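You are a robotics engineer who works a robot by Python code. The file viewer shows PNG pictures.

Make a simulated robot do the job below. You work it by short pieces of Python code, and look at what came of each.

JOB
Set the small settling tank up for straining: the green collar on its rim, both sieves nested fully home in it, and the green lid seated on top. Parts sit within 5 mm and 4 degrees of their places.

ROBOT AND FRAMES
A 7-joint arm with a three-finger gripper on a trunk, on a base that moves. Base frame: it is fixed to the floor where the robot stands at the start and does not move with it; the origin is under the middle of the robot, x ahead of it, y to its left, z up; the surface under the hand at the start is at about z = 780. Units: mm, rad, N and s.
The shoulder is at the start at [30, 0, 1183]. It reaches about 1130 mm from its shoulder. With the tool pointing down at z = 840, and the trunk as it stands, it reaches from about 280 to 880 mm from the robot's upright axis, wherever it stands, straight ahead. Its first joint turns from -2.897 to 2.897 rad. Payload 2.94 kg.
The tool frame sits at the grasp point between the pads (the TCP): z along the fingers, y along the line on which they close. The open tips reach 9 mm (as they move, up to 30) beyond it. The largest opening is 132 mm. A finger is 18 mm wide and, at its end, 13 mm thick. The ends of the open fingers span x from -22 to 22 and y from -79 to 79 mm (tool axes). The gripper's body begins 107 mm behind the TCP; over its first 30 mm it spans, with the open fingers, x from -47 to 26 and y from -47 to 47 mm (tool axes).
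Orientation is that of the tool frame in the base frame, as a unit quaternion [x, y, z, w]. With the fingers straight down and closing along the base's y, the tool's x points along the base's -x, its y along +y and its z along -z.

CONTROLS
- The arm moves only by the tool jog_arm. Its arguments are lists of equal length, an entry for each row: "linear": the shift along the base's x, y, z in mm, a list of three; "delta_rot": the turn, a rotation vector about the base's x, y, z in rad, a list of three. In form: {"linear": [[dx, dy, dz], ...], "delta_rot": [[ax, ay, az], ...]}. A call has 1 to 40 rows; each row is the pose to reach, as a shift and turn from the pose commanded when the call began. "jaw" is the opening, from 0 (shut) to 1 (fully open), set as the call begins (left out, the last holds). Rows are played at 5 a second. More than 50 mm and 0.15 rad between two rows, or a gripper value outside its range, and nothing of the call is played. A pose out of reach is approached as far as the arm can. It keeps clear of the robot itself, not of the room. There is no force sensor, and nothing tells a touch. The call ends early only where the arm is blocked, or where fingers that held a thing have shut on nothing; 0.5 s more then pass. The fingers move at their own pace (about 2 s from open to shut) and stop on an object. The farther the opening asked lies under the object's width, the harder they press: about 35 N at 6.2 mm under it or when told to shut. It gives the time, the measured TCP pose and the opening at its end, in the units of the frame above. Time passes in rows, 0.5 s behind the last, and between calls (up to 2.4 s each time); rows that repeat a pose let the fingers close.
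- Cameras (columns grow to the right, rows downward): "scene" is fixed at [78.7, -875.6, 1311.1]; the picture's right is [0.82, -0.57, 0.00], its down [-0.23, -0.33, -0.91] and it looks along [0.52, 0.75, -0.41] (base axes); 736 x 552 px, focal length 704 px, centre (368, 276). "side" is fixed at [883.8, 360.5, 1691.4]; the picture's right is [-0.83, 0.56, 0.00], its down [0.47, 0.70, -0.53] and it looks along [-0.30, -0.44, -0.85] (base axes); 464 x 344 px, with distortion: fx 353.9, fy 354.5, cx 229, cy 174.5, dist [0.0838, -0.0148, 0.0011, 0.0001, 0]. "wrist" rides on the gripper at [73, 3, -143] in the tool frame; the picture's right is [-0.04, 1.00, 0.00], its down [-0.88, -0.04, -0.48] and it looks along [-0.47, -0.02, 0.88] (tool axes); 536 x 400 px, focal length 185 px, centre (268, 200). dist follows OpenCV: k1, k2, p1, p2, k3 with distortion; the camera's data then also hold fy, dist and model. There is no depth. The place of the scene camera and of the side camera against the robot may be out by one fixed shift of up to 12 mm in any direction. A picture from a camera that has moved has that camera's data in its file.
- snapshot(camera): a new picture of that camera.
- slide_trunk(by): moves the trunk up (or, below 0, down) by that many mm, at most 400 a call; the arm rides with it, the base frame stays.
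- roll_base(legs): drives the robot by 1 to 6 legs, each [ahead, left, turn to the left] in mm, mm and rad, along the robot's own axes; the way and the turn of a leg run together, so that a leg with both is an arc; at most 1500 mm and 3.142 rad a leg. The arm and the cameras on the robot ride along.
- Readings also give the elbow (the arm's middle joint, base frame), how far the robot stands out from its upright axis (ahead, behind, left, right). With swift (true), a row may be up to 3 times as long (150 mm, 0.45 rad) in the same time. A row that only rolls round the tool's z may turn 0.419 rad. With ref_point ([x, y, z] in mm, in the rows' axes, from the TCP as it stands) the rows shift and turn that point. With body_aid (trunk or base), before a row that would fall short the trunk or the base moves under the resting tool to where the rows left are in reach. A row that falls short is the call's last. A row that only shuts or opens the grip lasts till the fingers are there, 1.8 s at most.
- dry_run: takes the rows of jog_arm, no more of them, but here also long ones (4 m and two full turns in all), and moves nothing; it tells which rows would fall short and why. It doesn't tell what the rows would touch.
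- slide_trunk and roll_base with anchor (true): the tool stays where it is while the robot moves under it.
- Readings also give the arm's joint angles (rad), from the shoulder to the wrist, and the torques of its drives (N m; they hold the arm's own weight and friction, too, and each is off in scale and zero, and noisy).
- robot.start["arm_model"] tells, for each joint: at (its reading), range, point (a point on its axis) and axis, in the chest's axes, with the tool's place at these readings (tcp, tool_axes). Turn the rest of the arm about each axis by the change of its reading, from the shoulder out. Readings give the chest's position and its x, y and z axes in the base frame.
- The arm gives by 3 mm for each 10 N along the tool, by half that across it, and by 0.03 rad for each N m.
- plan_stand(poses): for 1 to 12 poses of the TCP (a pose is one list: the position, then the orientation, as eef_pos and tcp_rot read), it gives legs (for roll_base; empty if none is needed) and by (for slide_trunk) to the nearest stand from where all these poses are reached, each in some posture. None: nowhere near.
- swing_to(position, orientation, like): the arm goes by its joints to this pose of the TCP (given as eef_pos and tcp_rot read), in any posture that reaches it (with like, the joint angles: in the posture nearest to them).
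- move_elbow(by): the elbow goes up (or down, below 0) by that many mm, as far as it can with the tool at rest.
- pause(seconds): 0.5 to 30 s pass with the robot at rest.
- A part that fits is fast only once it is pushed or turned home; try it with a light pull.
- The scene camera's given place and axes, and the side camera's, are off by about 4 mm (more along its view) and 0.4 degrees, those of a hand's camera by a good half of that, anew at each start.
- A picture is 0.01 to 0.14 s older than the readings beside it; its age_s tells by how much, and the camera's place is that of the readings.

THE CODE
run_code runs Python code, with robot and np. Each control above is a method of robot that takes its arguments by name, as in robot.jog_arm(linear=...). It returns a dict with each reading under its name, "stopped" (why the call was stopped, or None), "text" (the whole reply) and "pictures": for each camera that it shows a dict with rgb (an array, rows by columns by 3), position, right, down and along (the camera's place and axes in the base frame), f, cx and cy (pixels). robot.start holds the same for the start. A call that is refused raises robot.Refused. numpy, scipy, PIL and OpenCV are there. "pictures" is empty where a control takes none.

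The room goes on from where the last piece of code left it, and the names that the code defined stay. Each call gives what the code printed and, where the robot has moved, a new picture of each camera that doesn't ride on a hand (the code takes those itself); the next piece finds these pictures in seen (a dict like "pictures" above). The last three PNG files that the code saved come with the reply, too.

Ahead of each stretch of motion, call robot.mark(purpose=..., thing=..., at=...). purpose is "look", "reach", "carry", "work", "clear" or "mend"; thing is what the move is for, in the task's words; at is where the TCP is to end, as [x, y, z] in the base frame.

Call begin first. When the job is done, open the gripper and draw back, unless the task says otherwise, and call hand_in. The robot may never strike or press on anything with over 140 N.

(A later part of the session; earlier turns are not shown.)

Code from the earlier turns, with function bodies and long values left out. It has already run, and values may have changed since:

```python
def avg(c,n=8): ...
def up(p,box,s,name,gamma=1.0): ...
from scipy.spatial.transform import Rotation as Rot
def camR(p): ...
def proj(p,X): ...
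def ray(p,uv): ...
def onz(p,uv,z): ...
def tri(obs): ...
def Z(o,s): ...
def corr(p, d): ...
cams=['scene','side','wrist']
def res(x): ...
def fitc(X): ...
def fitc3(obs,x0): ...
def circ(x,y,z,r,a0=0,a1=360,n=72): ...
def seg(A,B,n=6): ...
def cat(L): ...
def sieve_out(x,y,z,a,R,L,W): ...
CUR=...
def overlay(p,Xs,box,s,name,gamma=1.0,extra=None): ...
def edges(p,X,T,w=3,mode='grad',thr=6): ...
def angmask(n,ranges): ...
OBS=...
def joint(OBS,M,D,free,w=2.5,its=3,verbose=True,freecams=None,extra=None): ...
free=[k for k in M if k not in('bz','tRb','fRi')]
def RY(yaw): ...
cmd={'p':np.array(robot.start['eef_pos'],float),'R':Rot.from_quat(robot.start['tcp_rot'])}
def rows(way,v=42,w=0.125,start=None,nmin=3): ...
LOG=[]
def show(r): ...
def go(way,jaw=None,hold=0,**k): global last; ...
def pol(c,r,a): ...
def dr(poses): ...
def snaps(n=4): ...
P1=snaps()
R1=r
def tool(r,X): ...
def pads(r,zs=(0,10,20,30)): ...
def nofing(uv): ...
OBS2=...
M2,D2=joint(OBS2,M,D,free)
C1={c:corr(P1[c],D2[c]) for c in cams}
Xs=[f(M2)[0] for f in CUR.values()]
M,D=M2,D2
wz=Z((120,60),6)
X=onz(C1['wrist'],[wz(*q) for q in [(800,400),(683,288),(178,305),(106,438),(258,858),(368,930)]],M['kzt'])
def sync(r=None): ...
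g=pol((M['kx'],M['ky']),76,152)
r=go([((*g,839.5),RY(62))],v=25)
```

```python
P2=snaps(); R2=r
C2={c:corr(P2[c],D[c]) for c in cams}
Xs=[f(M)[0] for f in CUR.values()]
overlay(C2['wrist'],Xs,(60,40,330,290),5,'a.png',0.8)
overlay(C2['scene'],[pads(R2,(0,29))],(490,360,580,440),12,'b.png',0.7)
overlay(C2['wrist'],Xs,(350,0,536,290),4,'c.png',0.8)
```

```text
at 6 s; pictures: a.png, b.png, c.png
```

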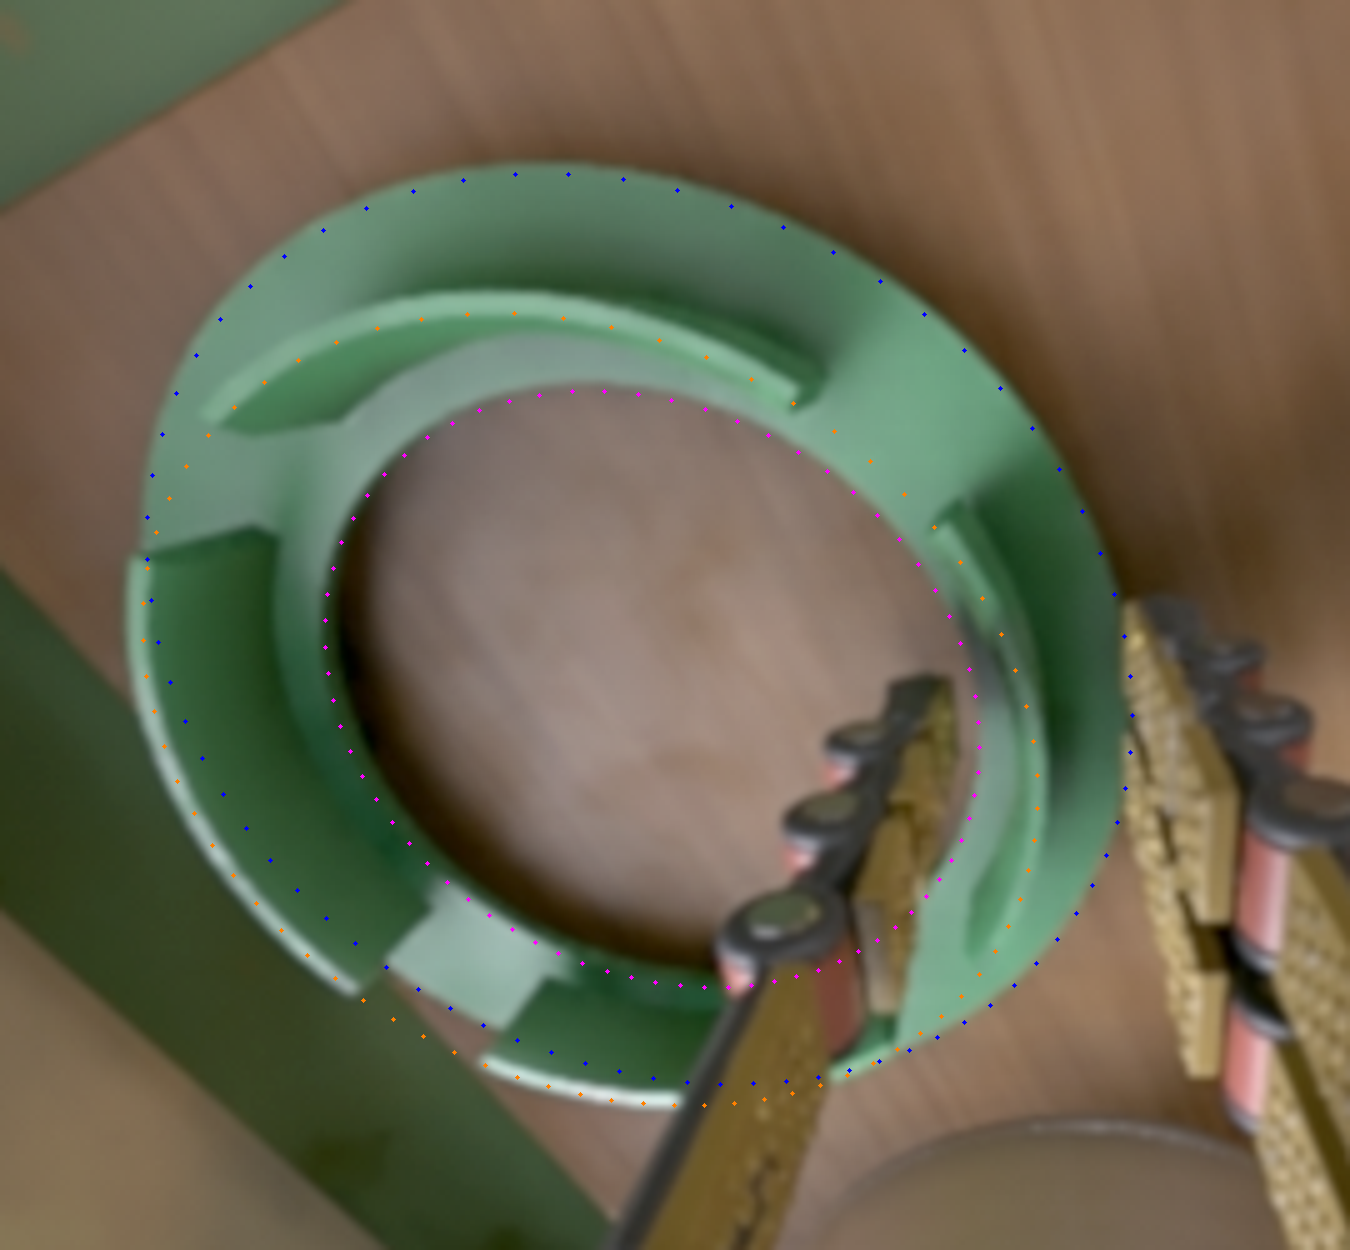

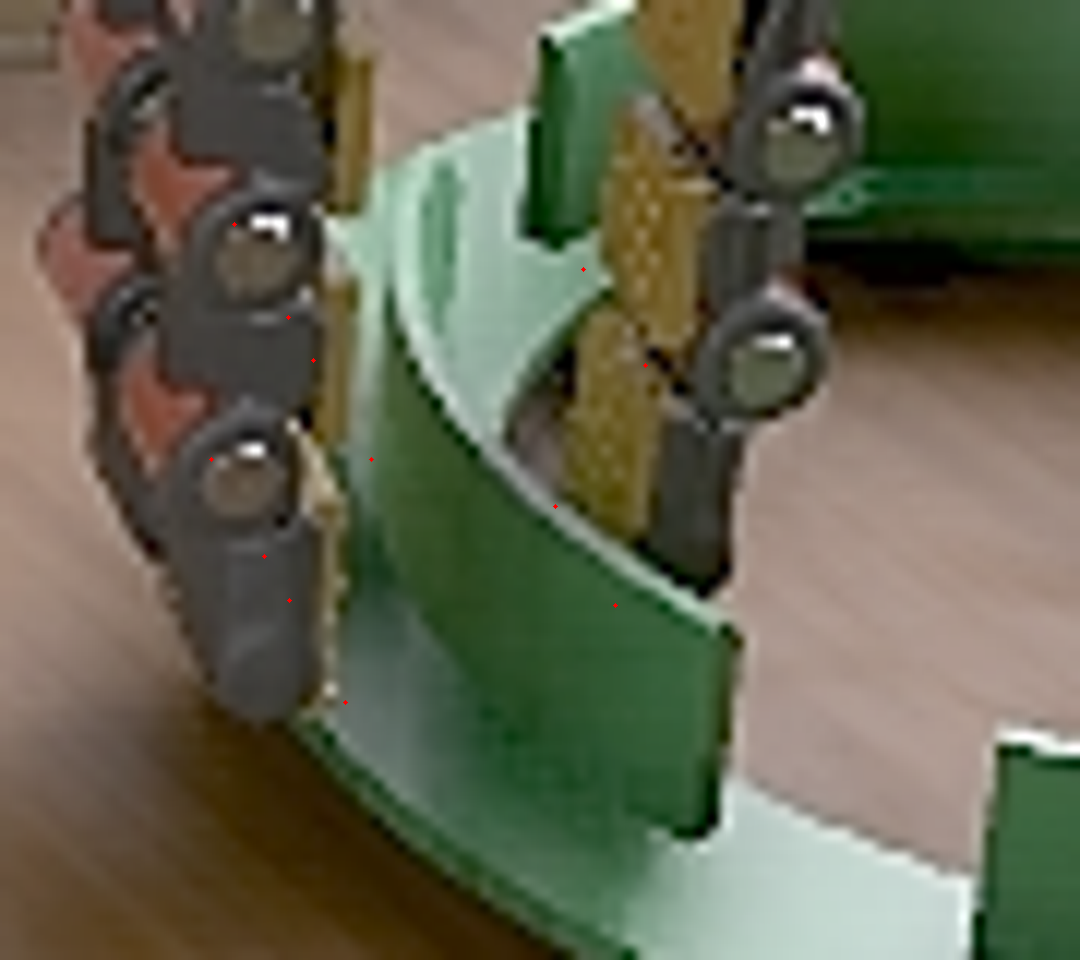

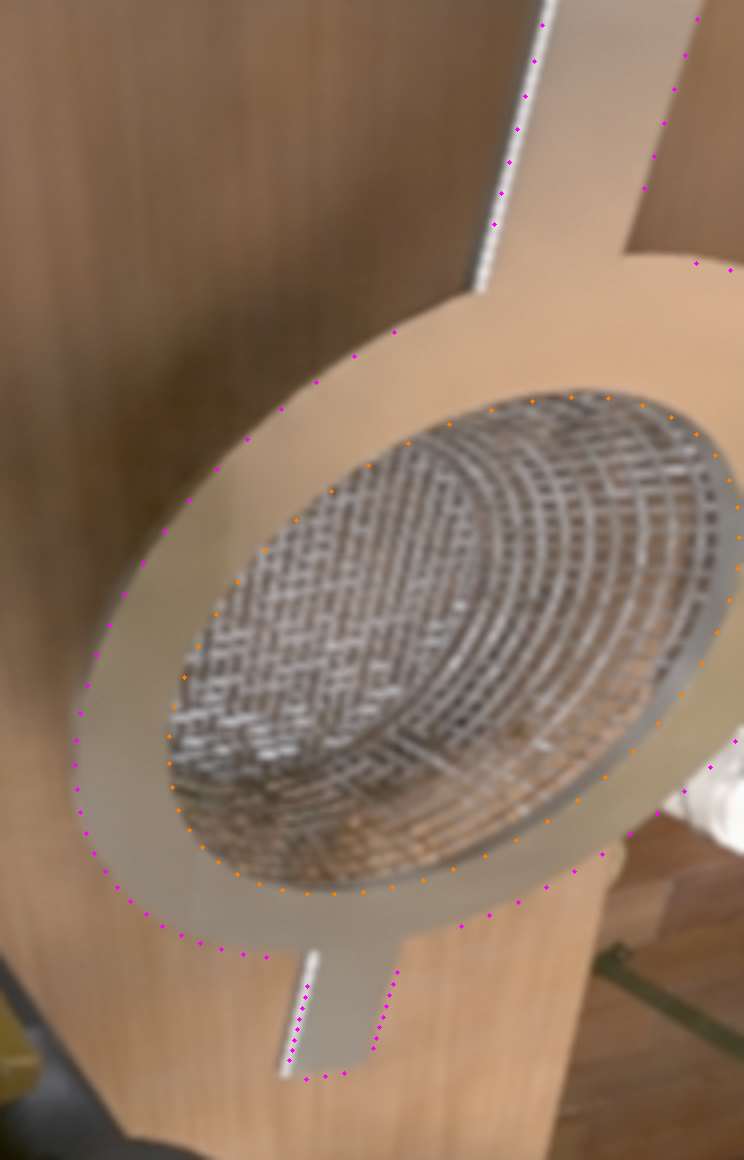

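```python
def grip(j,n=1):
    global last
    r=robot.jog_arm(linear=[[0,0,0]]*n,delta_rot=[[0,0,0]]*n,jaw=j); last=r; LOG.append(r); show(r); return r
r=grip(0)
P3=snaps(); R3=r
C3={c:corr(P3[c],D[c]) for c in cams}
overlay(C3['wrist'],Xs,(60,40,330,290),4,'a.png',0.8)
overlay(C3['scene'],Xs,(480,300,680,470),6,'b.png',0.7)
```

```text
t 6.7 stopped None pos [661.4, -397.4, 838.5] err [-1.5  -0.45 -1.  ] roterr deg [-0.12  0.2   0.26] gap 5.2
 q [0.55, 0.918, 0.323, 1.052, -0.016, 0.845, -1.623] tau [-1.82, -38.48, -25.21, -9.1, -0.03, 0.05, 0.29] chest [2.9, -11.4, 1183.9] [1.0, 1.4, -0.001]
at 7 s; pictures: scene, side, a.png, b.png
```

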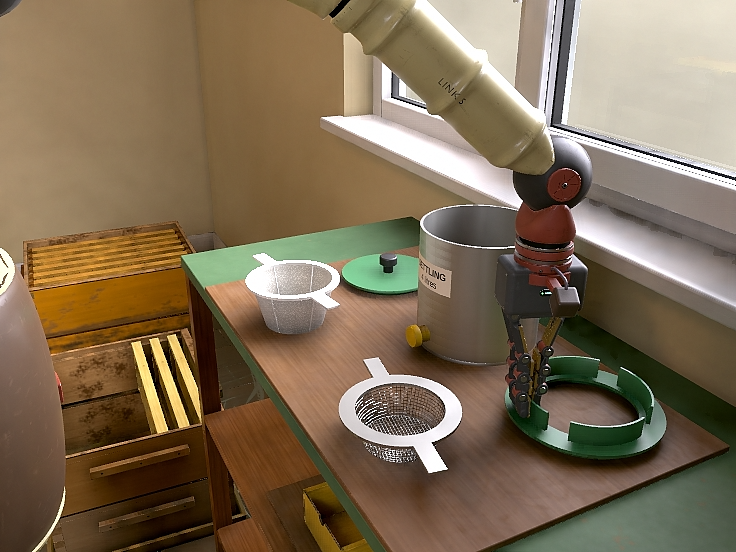

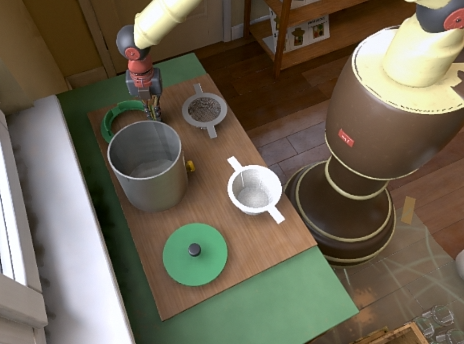

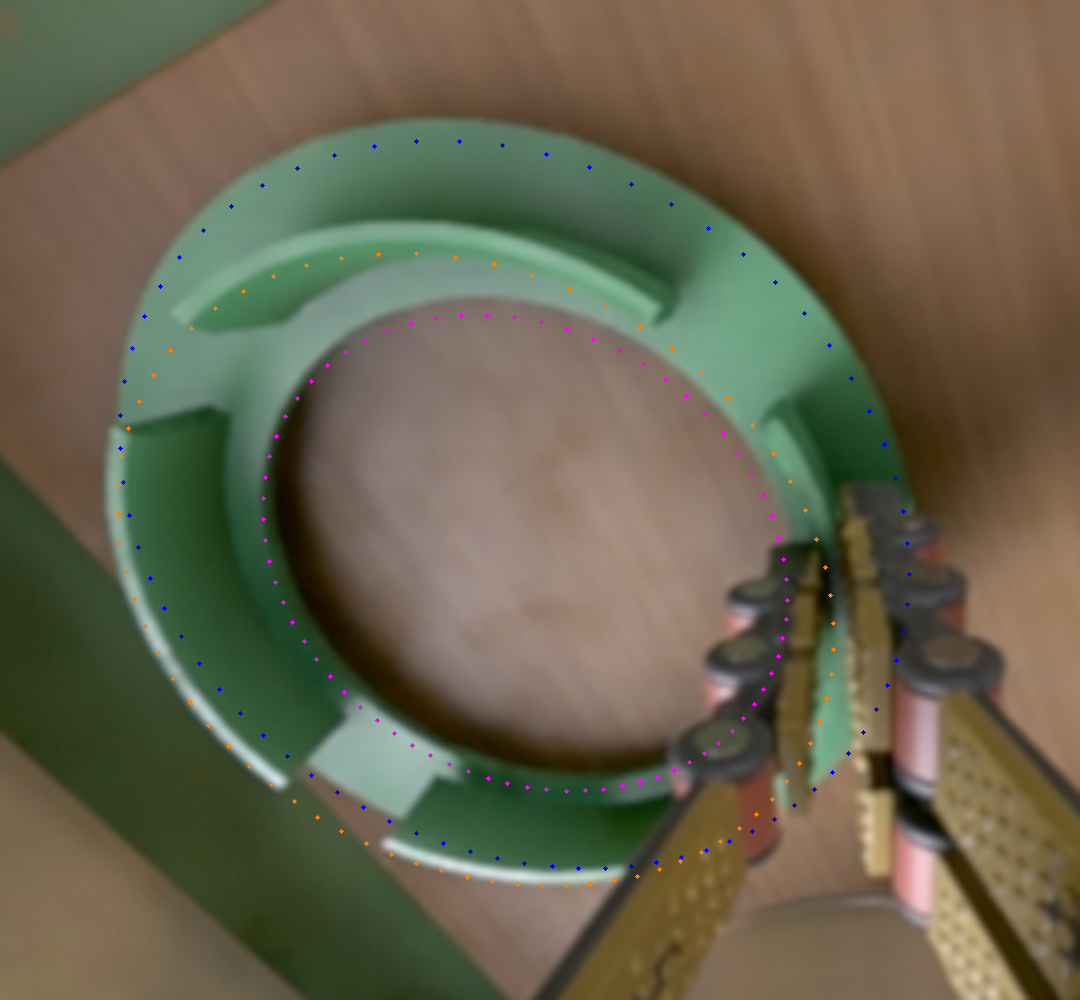

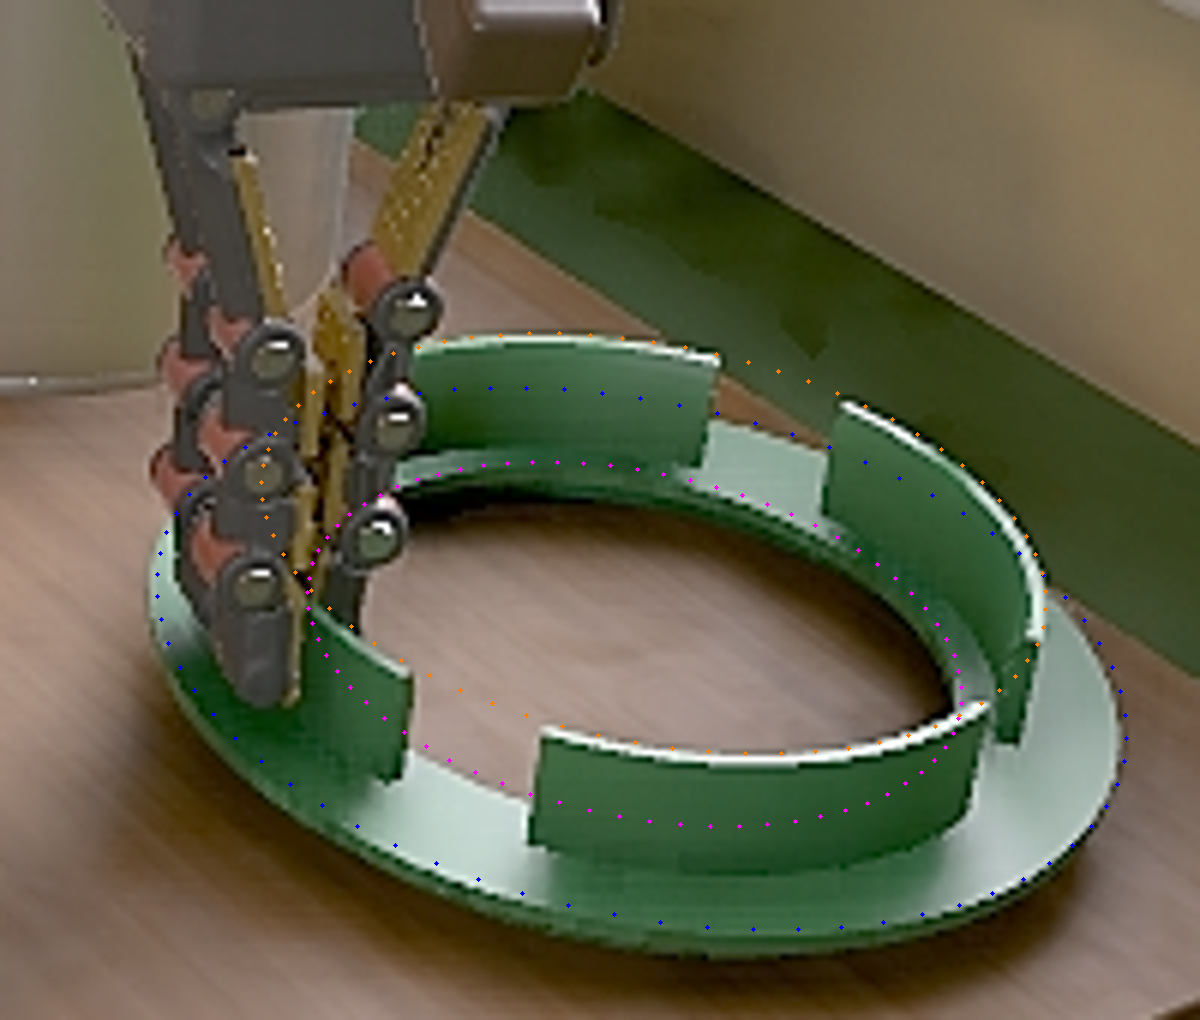

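```python
sync(); p=cmd['p'].copy(); Rk=cmd['R']
T=np.array([M['tx'],M['ty']])
d=T-np.array([726.5,-434.0])
robot.mark(purpose='carry',thing='green collar',at=[float(p[0]+d[0]),float(p[1]+d[1]),1007.])
way=[(p+[0,0,150],Rk),(p+[*(d*.1),212],Rk),(p+[*(d*.45),232],Rk),(p+[*(d*.9),222],Rk),(p+[*d,203],Rk)]
r=go(way,v=35)
P4=snaps(); R4=r
C4={c:corr(P4[c],D[c]) for c in cams}
overlay(C4['wrist'],Xs[:1],(60,40,330,290),4,'a.png',0.8)
overlay(C4['scene'],Xs[:1],(400,130,580,270),7,'b.png',0.7)
overlay(C4['side'],Xs[:1],(90,95,200,195),9,'c.png',0.7)
```

```text
t 10.4 stopped None pos [697.0, -162.4, 1042.2] err [-1.35  0.62  0.7 ] roterr deg [ 0.04  0.16 -0.16] gap 4.5
 q [0.222, 0.541, 0.305, 1.272, -0.012, 1.025, -1.3] tau [-1.75, -32.45, -25.35, -11.11, 0.14, 0.02, 0.15] chest [1.7, -10.2, 1183.9] [1.0, 1.4, -0.001]
at 10 s; pictures: scene, side, a.png, b.png, c.png
```

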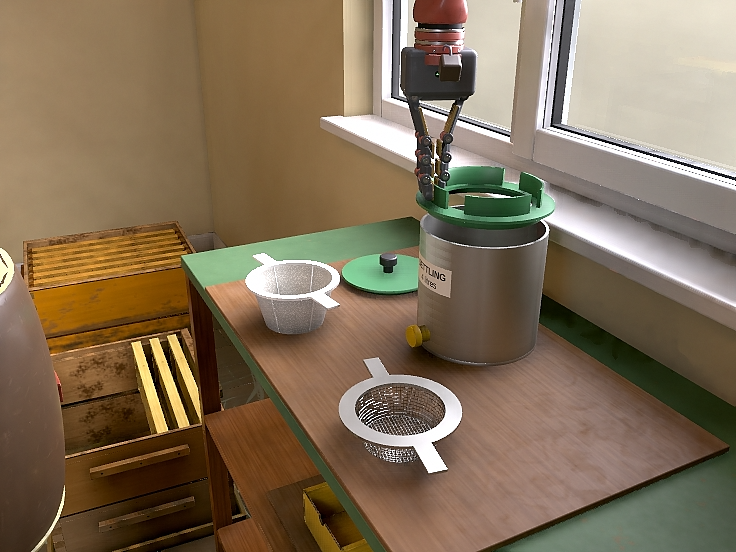

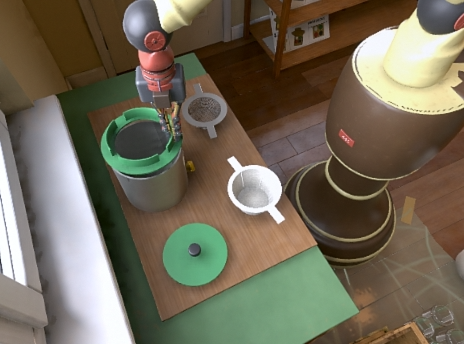

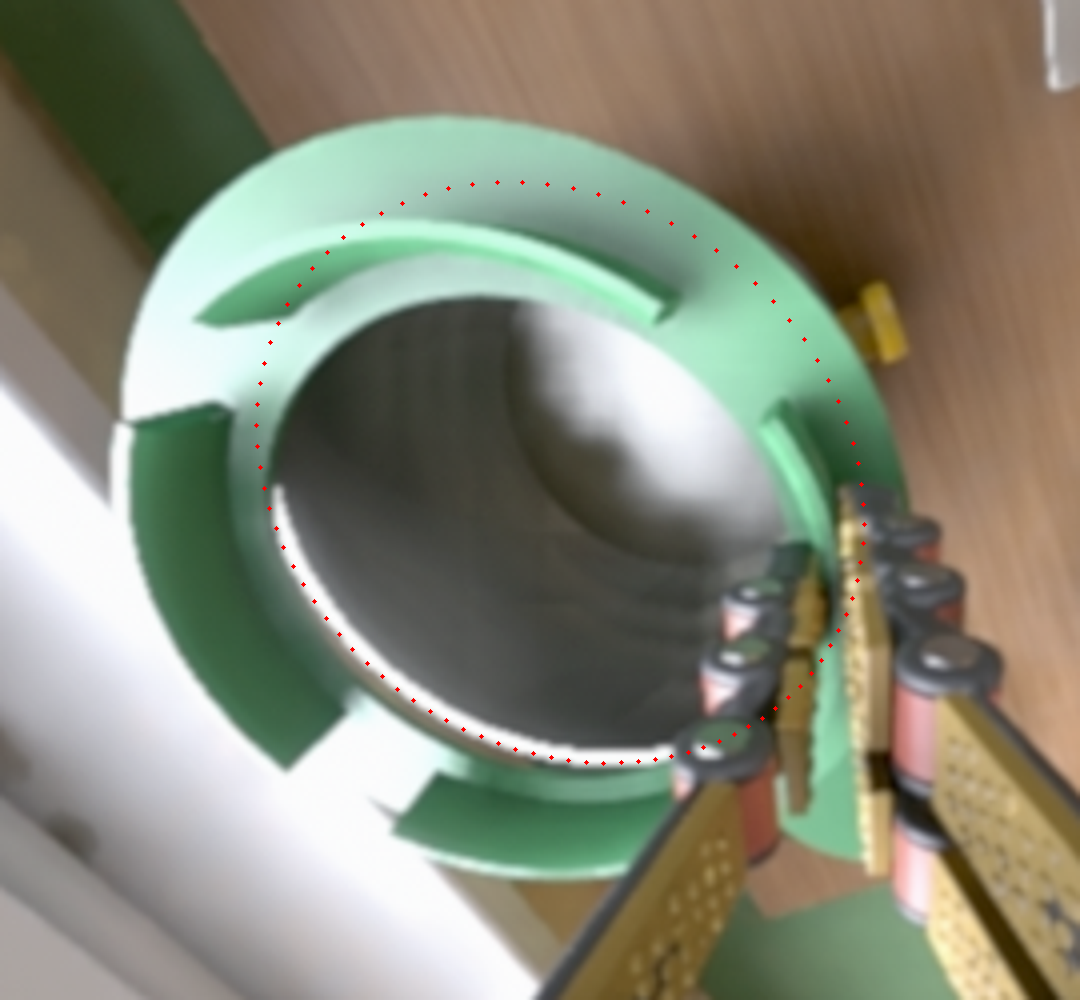

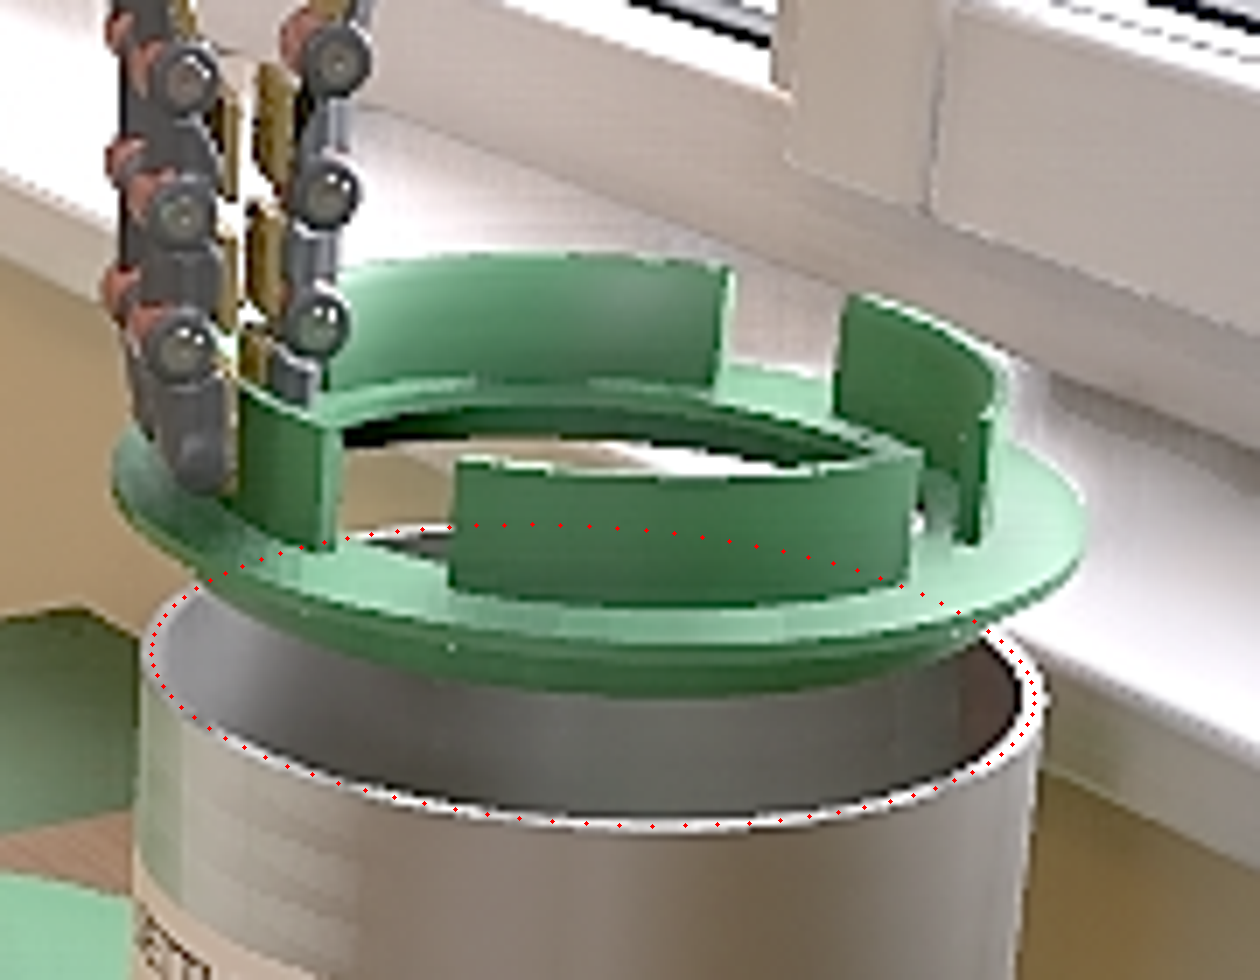

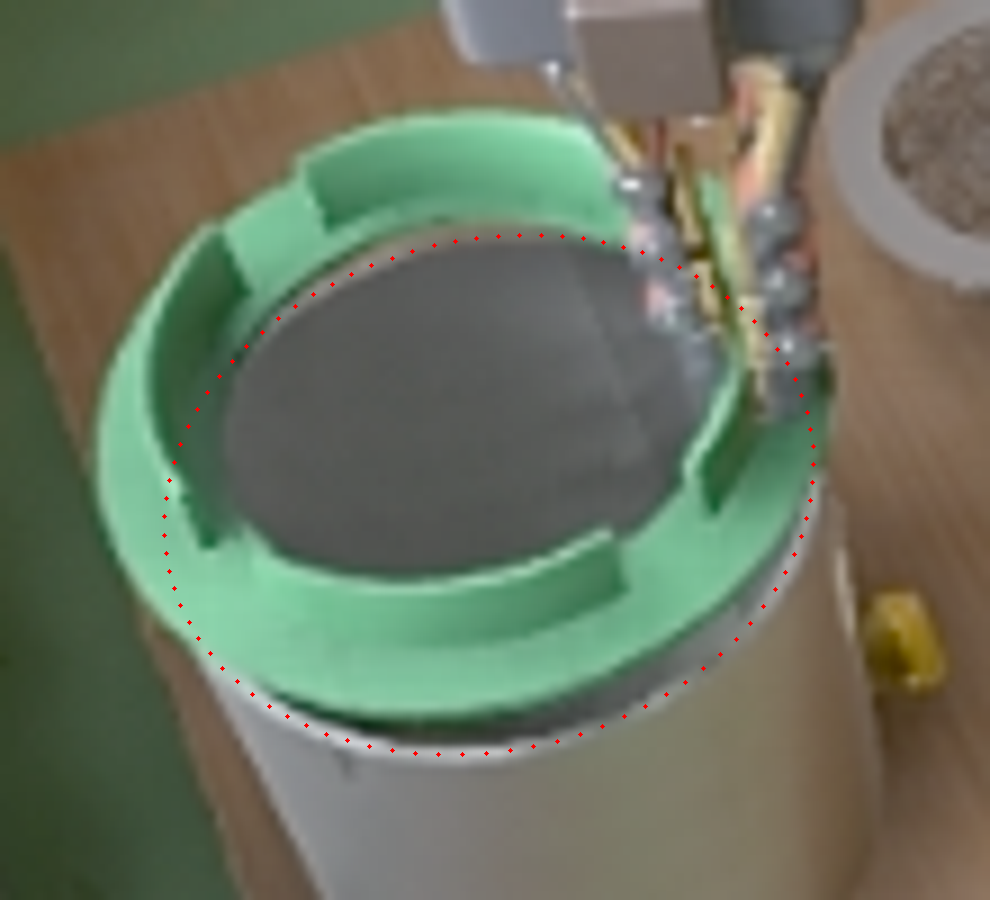

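```python
def place(m,k,XT):
    R=Rot.from_rotvec([m.get(k+'rx',0),m.get(k+'ry',0),0]).as_matrix()
    return XT[0]@R.T+[m[k+'x'],m[k+'y'],m[k+'z']],XT[1]@R.T
CUR['Ko']=lambda m:place(m,'K',circ(0,0,0,m['kRo']))
CUR['Kob']=lambda m:place(m,'K',circ(0,0,-m['kT'],m['kRo']))
CUR['Ki']=lambda m:place(m,'K',circ(0,0,0,m['kRi']))
CUR['Kw']=lambda m:place(m,'K',circ(0,0,26,m['kRw']))
CUR['Kwo']=lambda m:place(m,'K',circ(0,0,26,m['kRw']+1.6))
CUR['Kwi']=lambda m:place(m,'K',circ(0,0,26,m['kRw']-1.6))
CUR['Kfo']=lambda m:place(m,'K',circ(0,0,0,m['kRw']+1.6))
CUR['Ks']=lambda m:place(m,'K',circ(0,0,-m['kS'],m['kRs']))
M.update(Kx=762.,Ky=-199.,Kz=1008.,Krx=0.,Kry=0.,kT=4.,kS=14.,kRs=84.)
def am(*r): return angmask(72,r)
def collar_obs(P):
    return [('scene',P['scene'],'Ko','grad',am((285,345),(15,28))),
    ('scene',P['scene'],'Ko','+',am((175,280))),
    ('scene',P['scene'],'Kfo','grad',am((210,270))),
    ('scene',P['scene'],'Kwo','grad',am((210,262))),
    ('scene',P['scene'],'Kwi','grad',am((32,80),(330,3))),
    ('side',P['side'],'Ko','grad',am((320,20))),
    ('side',P['side'],'Ko','+',am((40,110))),
    ('side',P['side'],'Kwo','grad',am((225,272),(300,315))),
    ('side',P['side'],'Kwi','grad',am((35,92))),
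    ('side',P['side'],'Kfo','grad',am((65,92)))]
Kf=['Kx','Ky','Kz','Krx','Kry']
Mk,_=joint(collar_obs(P4),M,D,Kf,w=3,freecams=[])
print(np.degrees([Mk['Krx'],Mk['Kry']]))
Xk=[CUR[k](Mk)[0] for k in ['Ko','Kwo','Kob','Ks','Ki']]
overlay(C4['scene'],Xk,(400,130,580,270),7,'b.png',0.7)
overlay(C4['side'],Xk,(90,95,200,195),9,'c.png',0.7)
overlay(C4['wrist'],Xk,(60,40,330,290),4,'a.png',0.8)
def wobs(P): return [('wrist',P['wrist'],'Ko','grad',am((170,290))),('wrist',P['wrist'],'Ki','grad',am((170,280))),('wrist',P['wrist'],'Kwi','grad',am((300,3),(32,60)))]
Mw,_=joint(wobs(P4),Mk,D,Kf,w=4,freecams=[]); print(np.degrees([Mw['Krx'],Mw['Kry']]))
m=dict(Mk); m.update(Kx=726,Ky=-435,Kz=806,Krx=0,Kry=0)
Mw,_=joint(wobs(P3),m,D,Kf,w=4,freecams=[]); print(np.degrees([Mw['Krx'],Mw['Kry']]))
```

```text
scene Ko 14 med 0.20 bias -0.06
scene Ko 12 med 1.50 bias 0.02
scene Kfo 12 med 0.07 bias -0.04
scene Kwo 9 med 0.18 bias 0.02
scene Kwi 17 med 0.15 bias 0.05
side Ko 12 med 0.06 bias 0.13
side Ko 2 med 1.60 bias 0.05
side Kwo 12 med 0.25 bias 0.00
side Kwi 11 med 0.11 bias -0.09
side Kfo 5 med 0.07 bias -0.04
{'Kx': (762.731, 0.52), 'Ky': (-197.307, 0.43), 'Kz': (1008.698, 0.26), 'Krx': (0.008, 0.0), 'Kry': (0.017, 0.0)}
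[0.43 0.97]
wrist Ko 24 med 0.13 bias -0.07
wrist Ki 22 med 0.17 bias 0.07
wrist Kwi 19 med 0.09 bias 0.02
{'Kx': (760.274, 0.33), 'Ky': (-197.517, 0.27), 'Kz': (1008.588, 0.68), 'Krx': (-0.014, 0.01), 'Kry': (0.012, 0.01)}
[-0.83  0.66]
wrist Ko 24 med 0.10 bias 0.01
wrist Ki 22 med 0.10 bias -0.10
wrist Kwi 19 med 0.14 bias 0.05
{'Kx': (726.794, 0.31), 'Ky': (-434.959, 0.24), 'Kz': (805.627, 0.64), 'Krx': (-0.005, 0.01), 'Kry': (-0.005, 0.01)}
[-0.28 -0.29]
at 10 s; pictures: b.png, c.png, a.png
```

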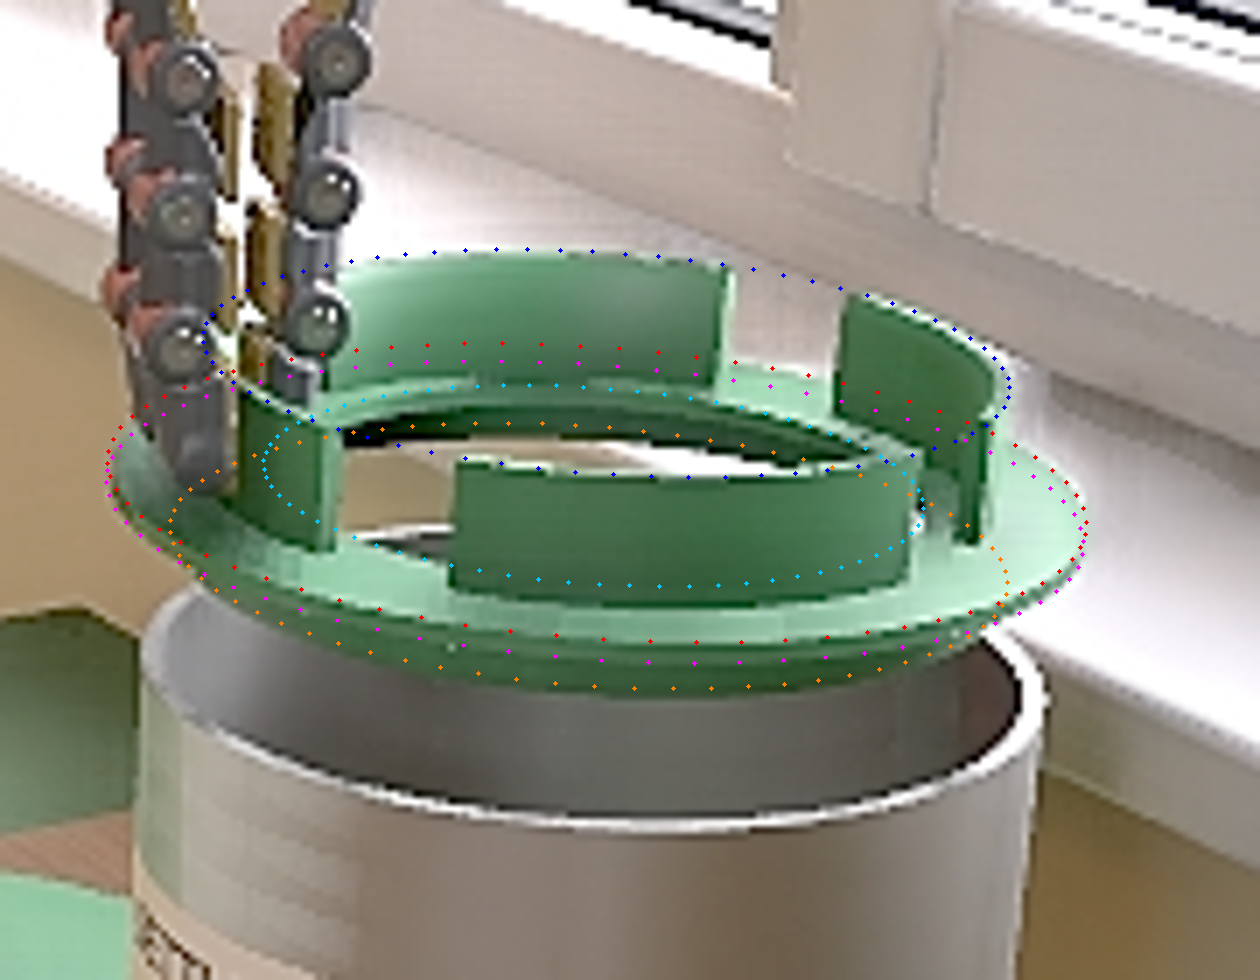

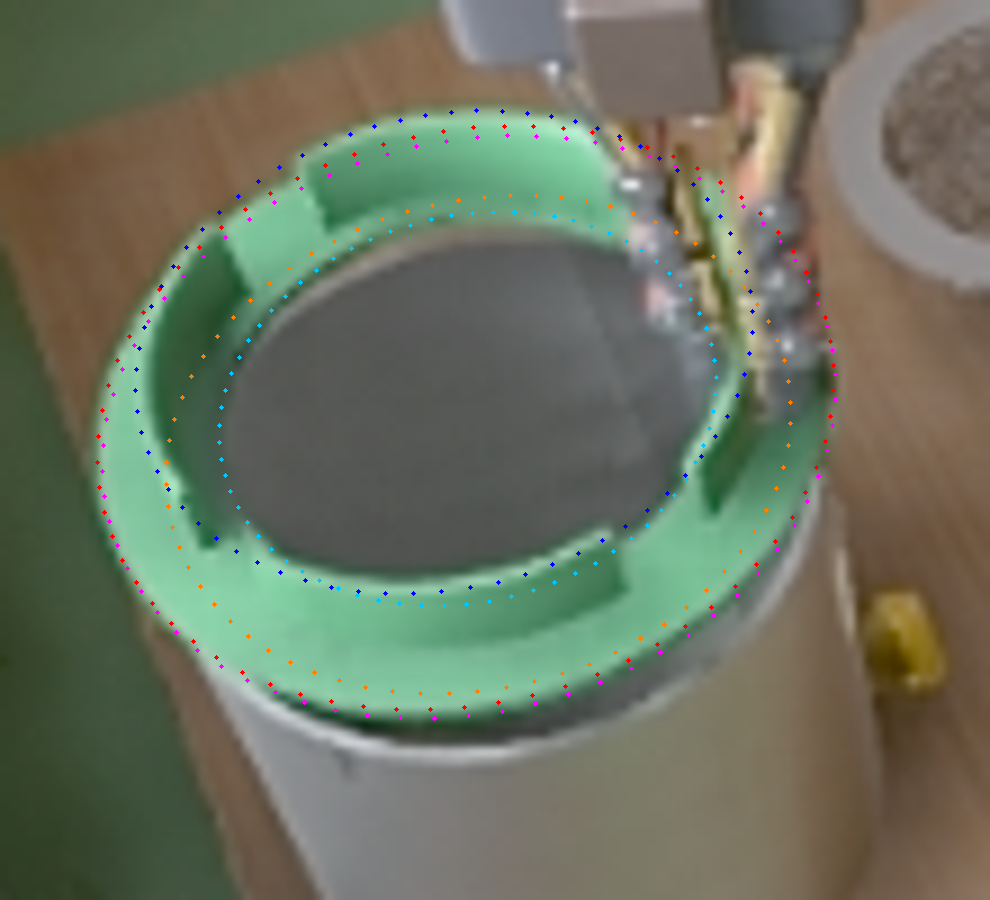

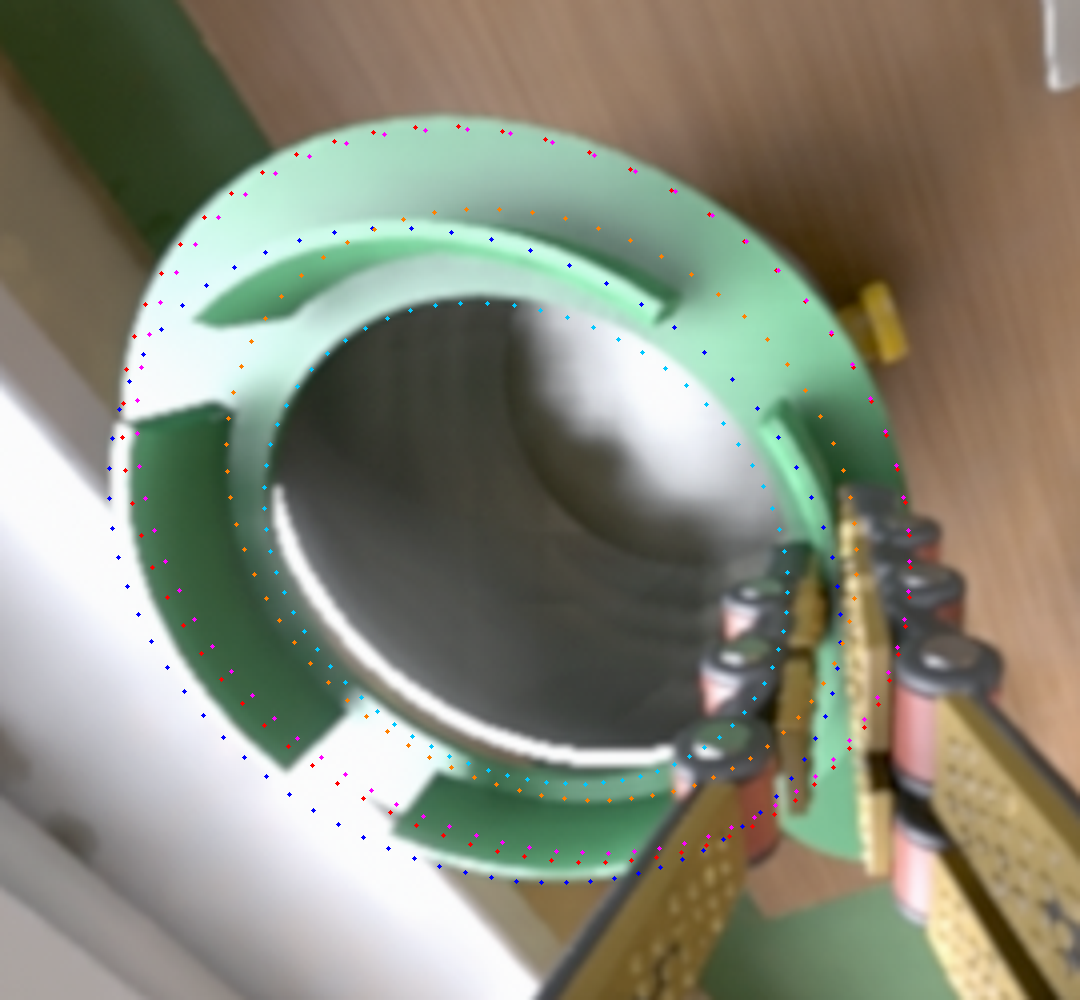

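```python
def objmove(c_now,c_to,rotvec):
    dR=Rot.from_rotvec(rotvec)
    return (np.array(c_to)+dR.apply(cmd['p']-np.array(c_now)), dR*cmd['R'])
sync()
c=[Mk['Kx'],Mk['Ky'],Mk['Kz']]
r=go([objmove(c,[*T,988.],[-Mk['Krx'],-Mk['Kry'],0])],v=15)
P5=snaps(); R5=r
C5={c:corr(P5[c],D[c]) for c in cams}
def collar_obs(P):
    return [('scene',P['scene'],'Ko','grad',am((285,345),(15,28))),
    ('scene',P['scene'],'Ko','-',am((175,280))),
    ('scene',P['scene'],'Kfo','grad',am((210,270))),
    ('scene',P['scene'],'Kwo','grad',am((210,262))),
    ('scene',P['scene'],'Kwi','grad',am((32,80),(330,3))),
    ('side',P['side'],'Ko','grad',am((320,20))),
    ('side',P['side'],'Kob','grad',am((40,110))),
    ('side',P['side'],'Kwo','grad',am((225,272),(300,315))),
    ('side',P['side'],'Kwi','grad',am((35,92))),
    ('side',P['side'],'Kfo','grad',am((65,92)))]
m=dict(Mk); m.update(Kx=T[0],Ky=T[1],Kz=988,Krx=0,Kry=0)
Mk,_=joint(collar_obs(P5),m,D,Kf,w=2.5,freecams=[]); print(T)
Xk=[CUR[k](Mk)[0] for k in ['Ko','Kwo','Ks','tank']]
overlay(C5['scene'],Xk,(400,130,580,270),7,'b.png',0.7)
```

```text
t 11.7 stopped None pos [697.9, -165.0, 1018.1] err [ 0.74 -0.54 -2.02] roterr deg [ 0.12 -0.29 -0.09] gap 4.5
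 q [0.227, 0.545, 0.33, 1.292, -0.014, 0.956, -1.304] tau [-1.7, -33.65, -24.95, -10.44, -0.02, -0.4, 0.12] chest [1.8, -10.3, 1183.9] [1.0, 1.4, -0.001]
scene Ko 15 med 0.08 bias -0.21
scene Ko 20 med 0.10 bias -0.05
scene Kfo 12 med 0.15 bias -0.11
scene Kwo 10 med 0.28 bias 0.16
scene Kwi 17 med 0.21 bias 0.17
side Ko 12 med 0.12 bias 0.03
side Kob 14 med 0.14 bias -0.35
side Kwo 12 med 0.20 bias -0.11
side Kwi 11 med 0.06 bias 0.07
side Kfo 5 med 0.03 bias 0.07
{'Kx': (763.943, 0.46), 'Ky': (-201.459, 0.39), 'Kz': (987.862, 0.24), 'Krx': (0.001, 0.0), 'Kry': (-0.009, 0.0)}
[ 763.45 -199.62]
at 12 s; pictures: scene, side, b.png
```

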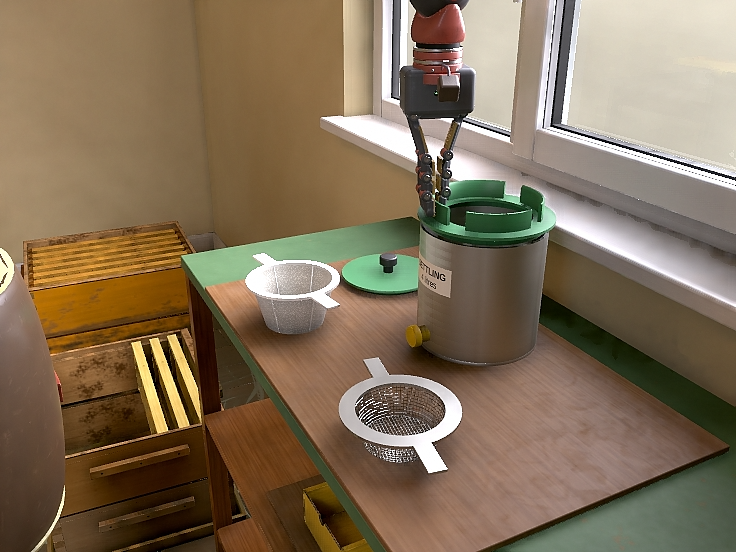

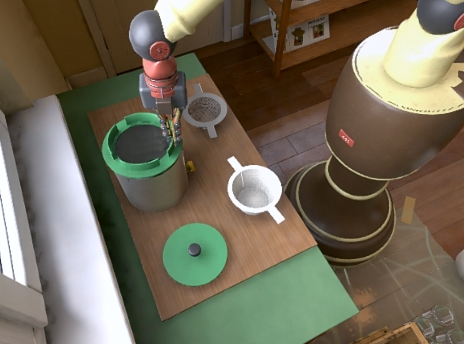

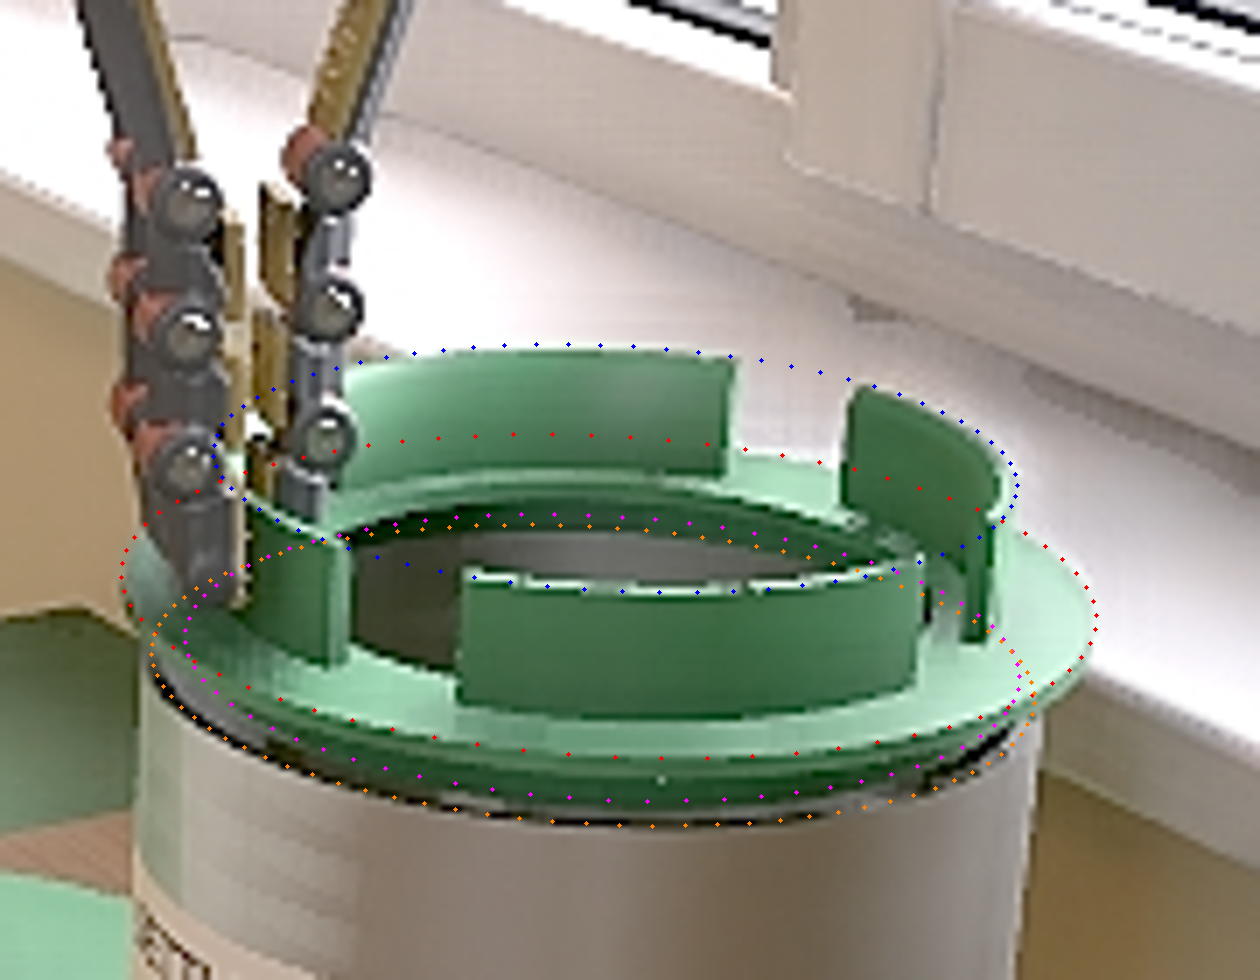

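```python
sync()
c=np.array([Mk['Kx'],Mk['Ky'],Mk['Kz']])
r=go([objmove(c,c+[-.4,1.5,-2.5],[0,.003,0]),objmove(c,[c[0]-.4,c[1]+1.5,973.],[0,.006,0])],v=5)
P6=snaps(); R6=r
C6={c:corr(P6[c],D[c]) for c in cams}
m=dict(Mk); m.update(Kx=T[0],Ky=T[1],Kz=974,Krx=0,Kry=0)
Mk,_=joint(collar_obs(P6),m,D,Kf,w=2.5,freecams=[]); print(T)
Xk=[CUR[k](Mk)[0] for k in ['Ko','Kwo','tank']]
overlay(C6['scene'],Xk,(400,140,580,280),7,'b.png',0.7)
```

```text
t 13.0 stopped None pos [696.7, -162.8, 1005.0] err [-0.98  0.7   1.37] roterr deg [-0.18 -0.05  0.1 ] gap 4.5
 q [0.222, 0.559, 0.339, 1.288, -0.021, 0.942, -1.295] tau [-3.18, -31.52, -23.54, -9.15, 0.09, 0.0, 0.12] chest [1.4, -10.2, 1183.9] [1.0, 1.4, -0.001]
scene Ko 15 med 0.17 bias -0.11
scene Ko 20 med 0.10 bias -0.00
scene Kfo 12 med 0.15 bias -0.14
scene Kwo 10 med 0.33 bias 0.12
scene Kwi 17 med 0.19 bias 0.19
side Ko 12 med 0.20 bias 0.02
side Kob 14 med 0.33 bias -0.37
side Kwo 12 med 0.12 bias -0.06
side Kwi 11 med 0.14 bias 0.04
side Kfo 5 med 0.10 bias 0.10
{'Kx': (763.279, 0.47), 'Ky': (-199.533, 0.4), 'Kz': (974.634, 0.26), 'Krx': (0.001, 0.0), 'Kry': (-0.002, 0.0)}
[ 763.45 -199.62]
at 13 s; pictures: scene, side, b.png
```

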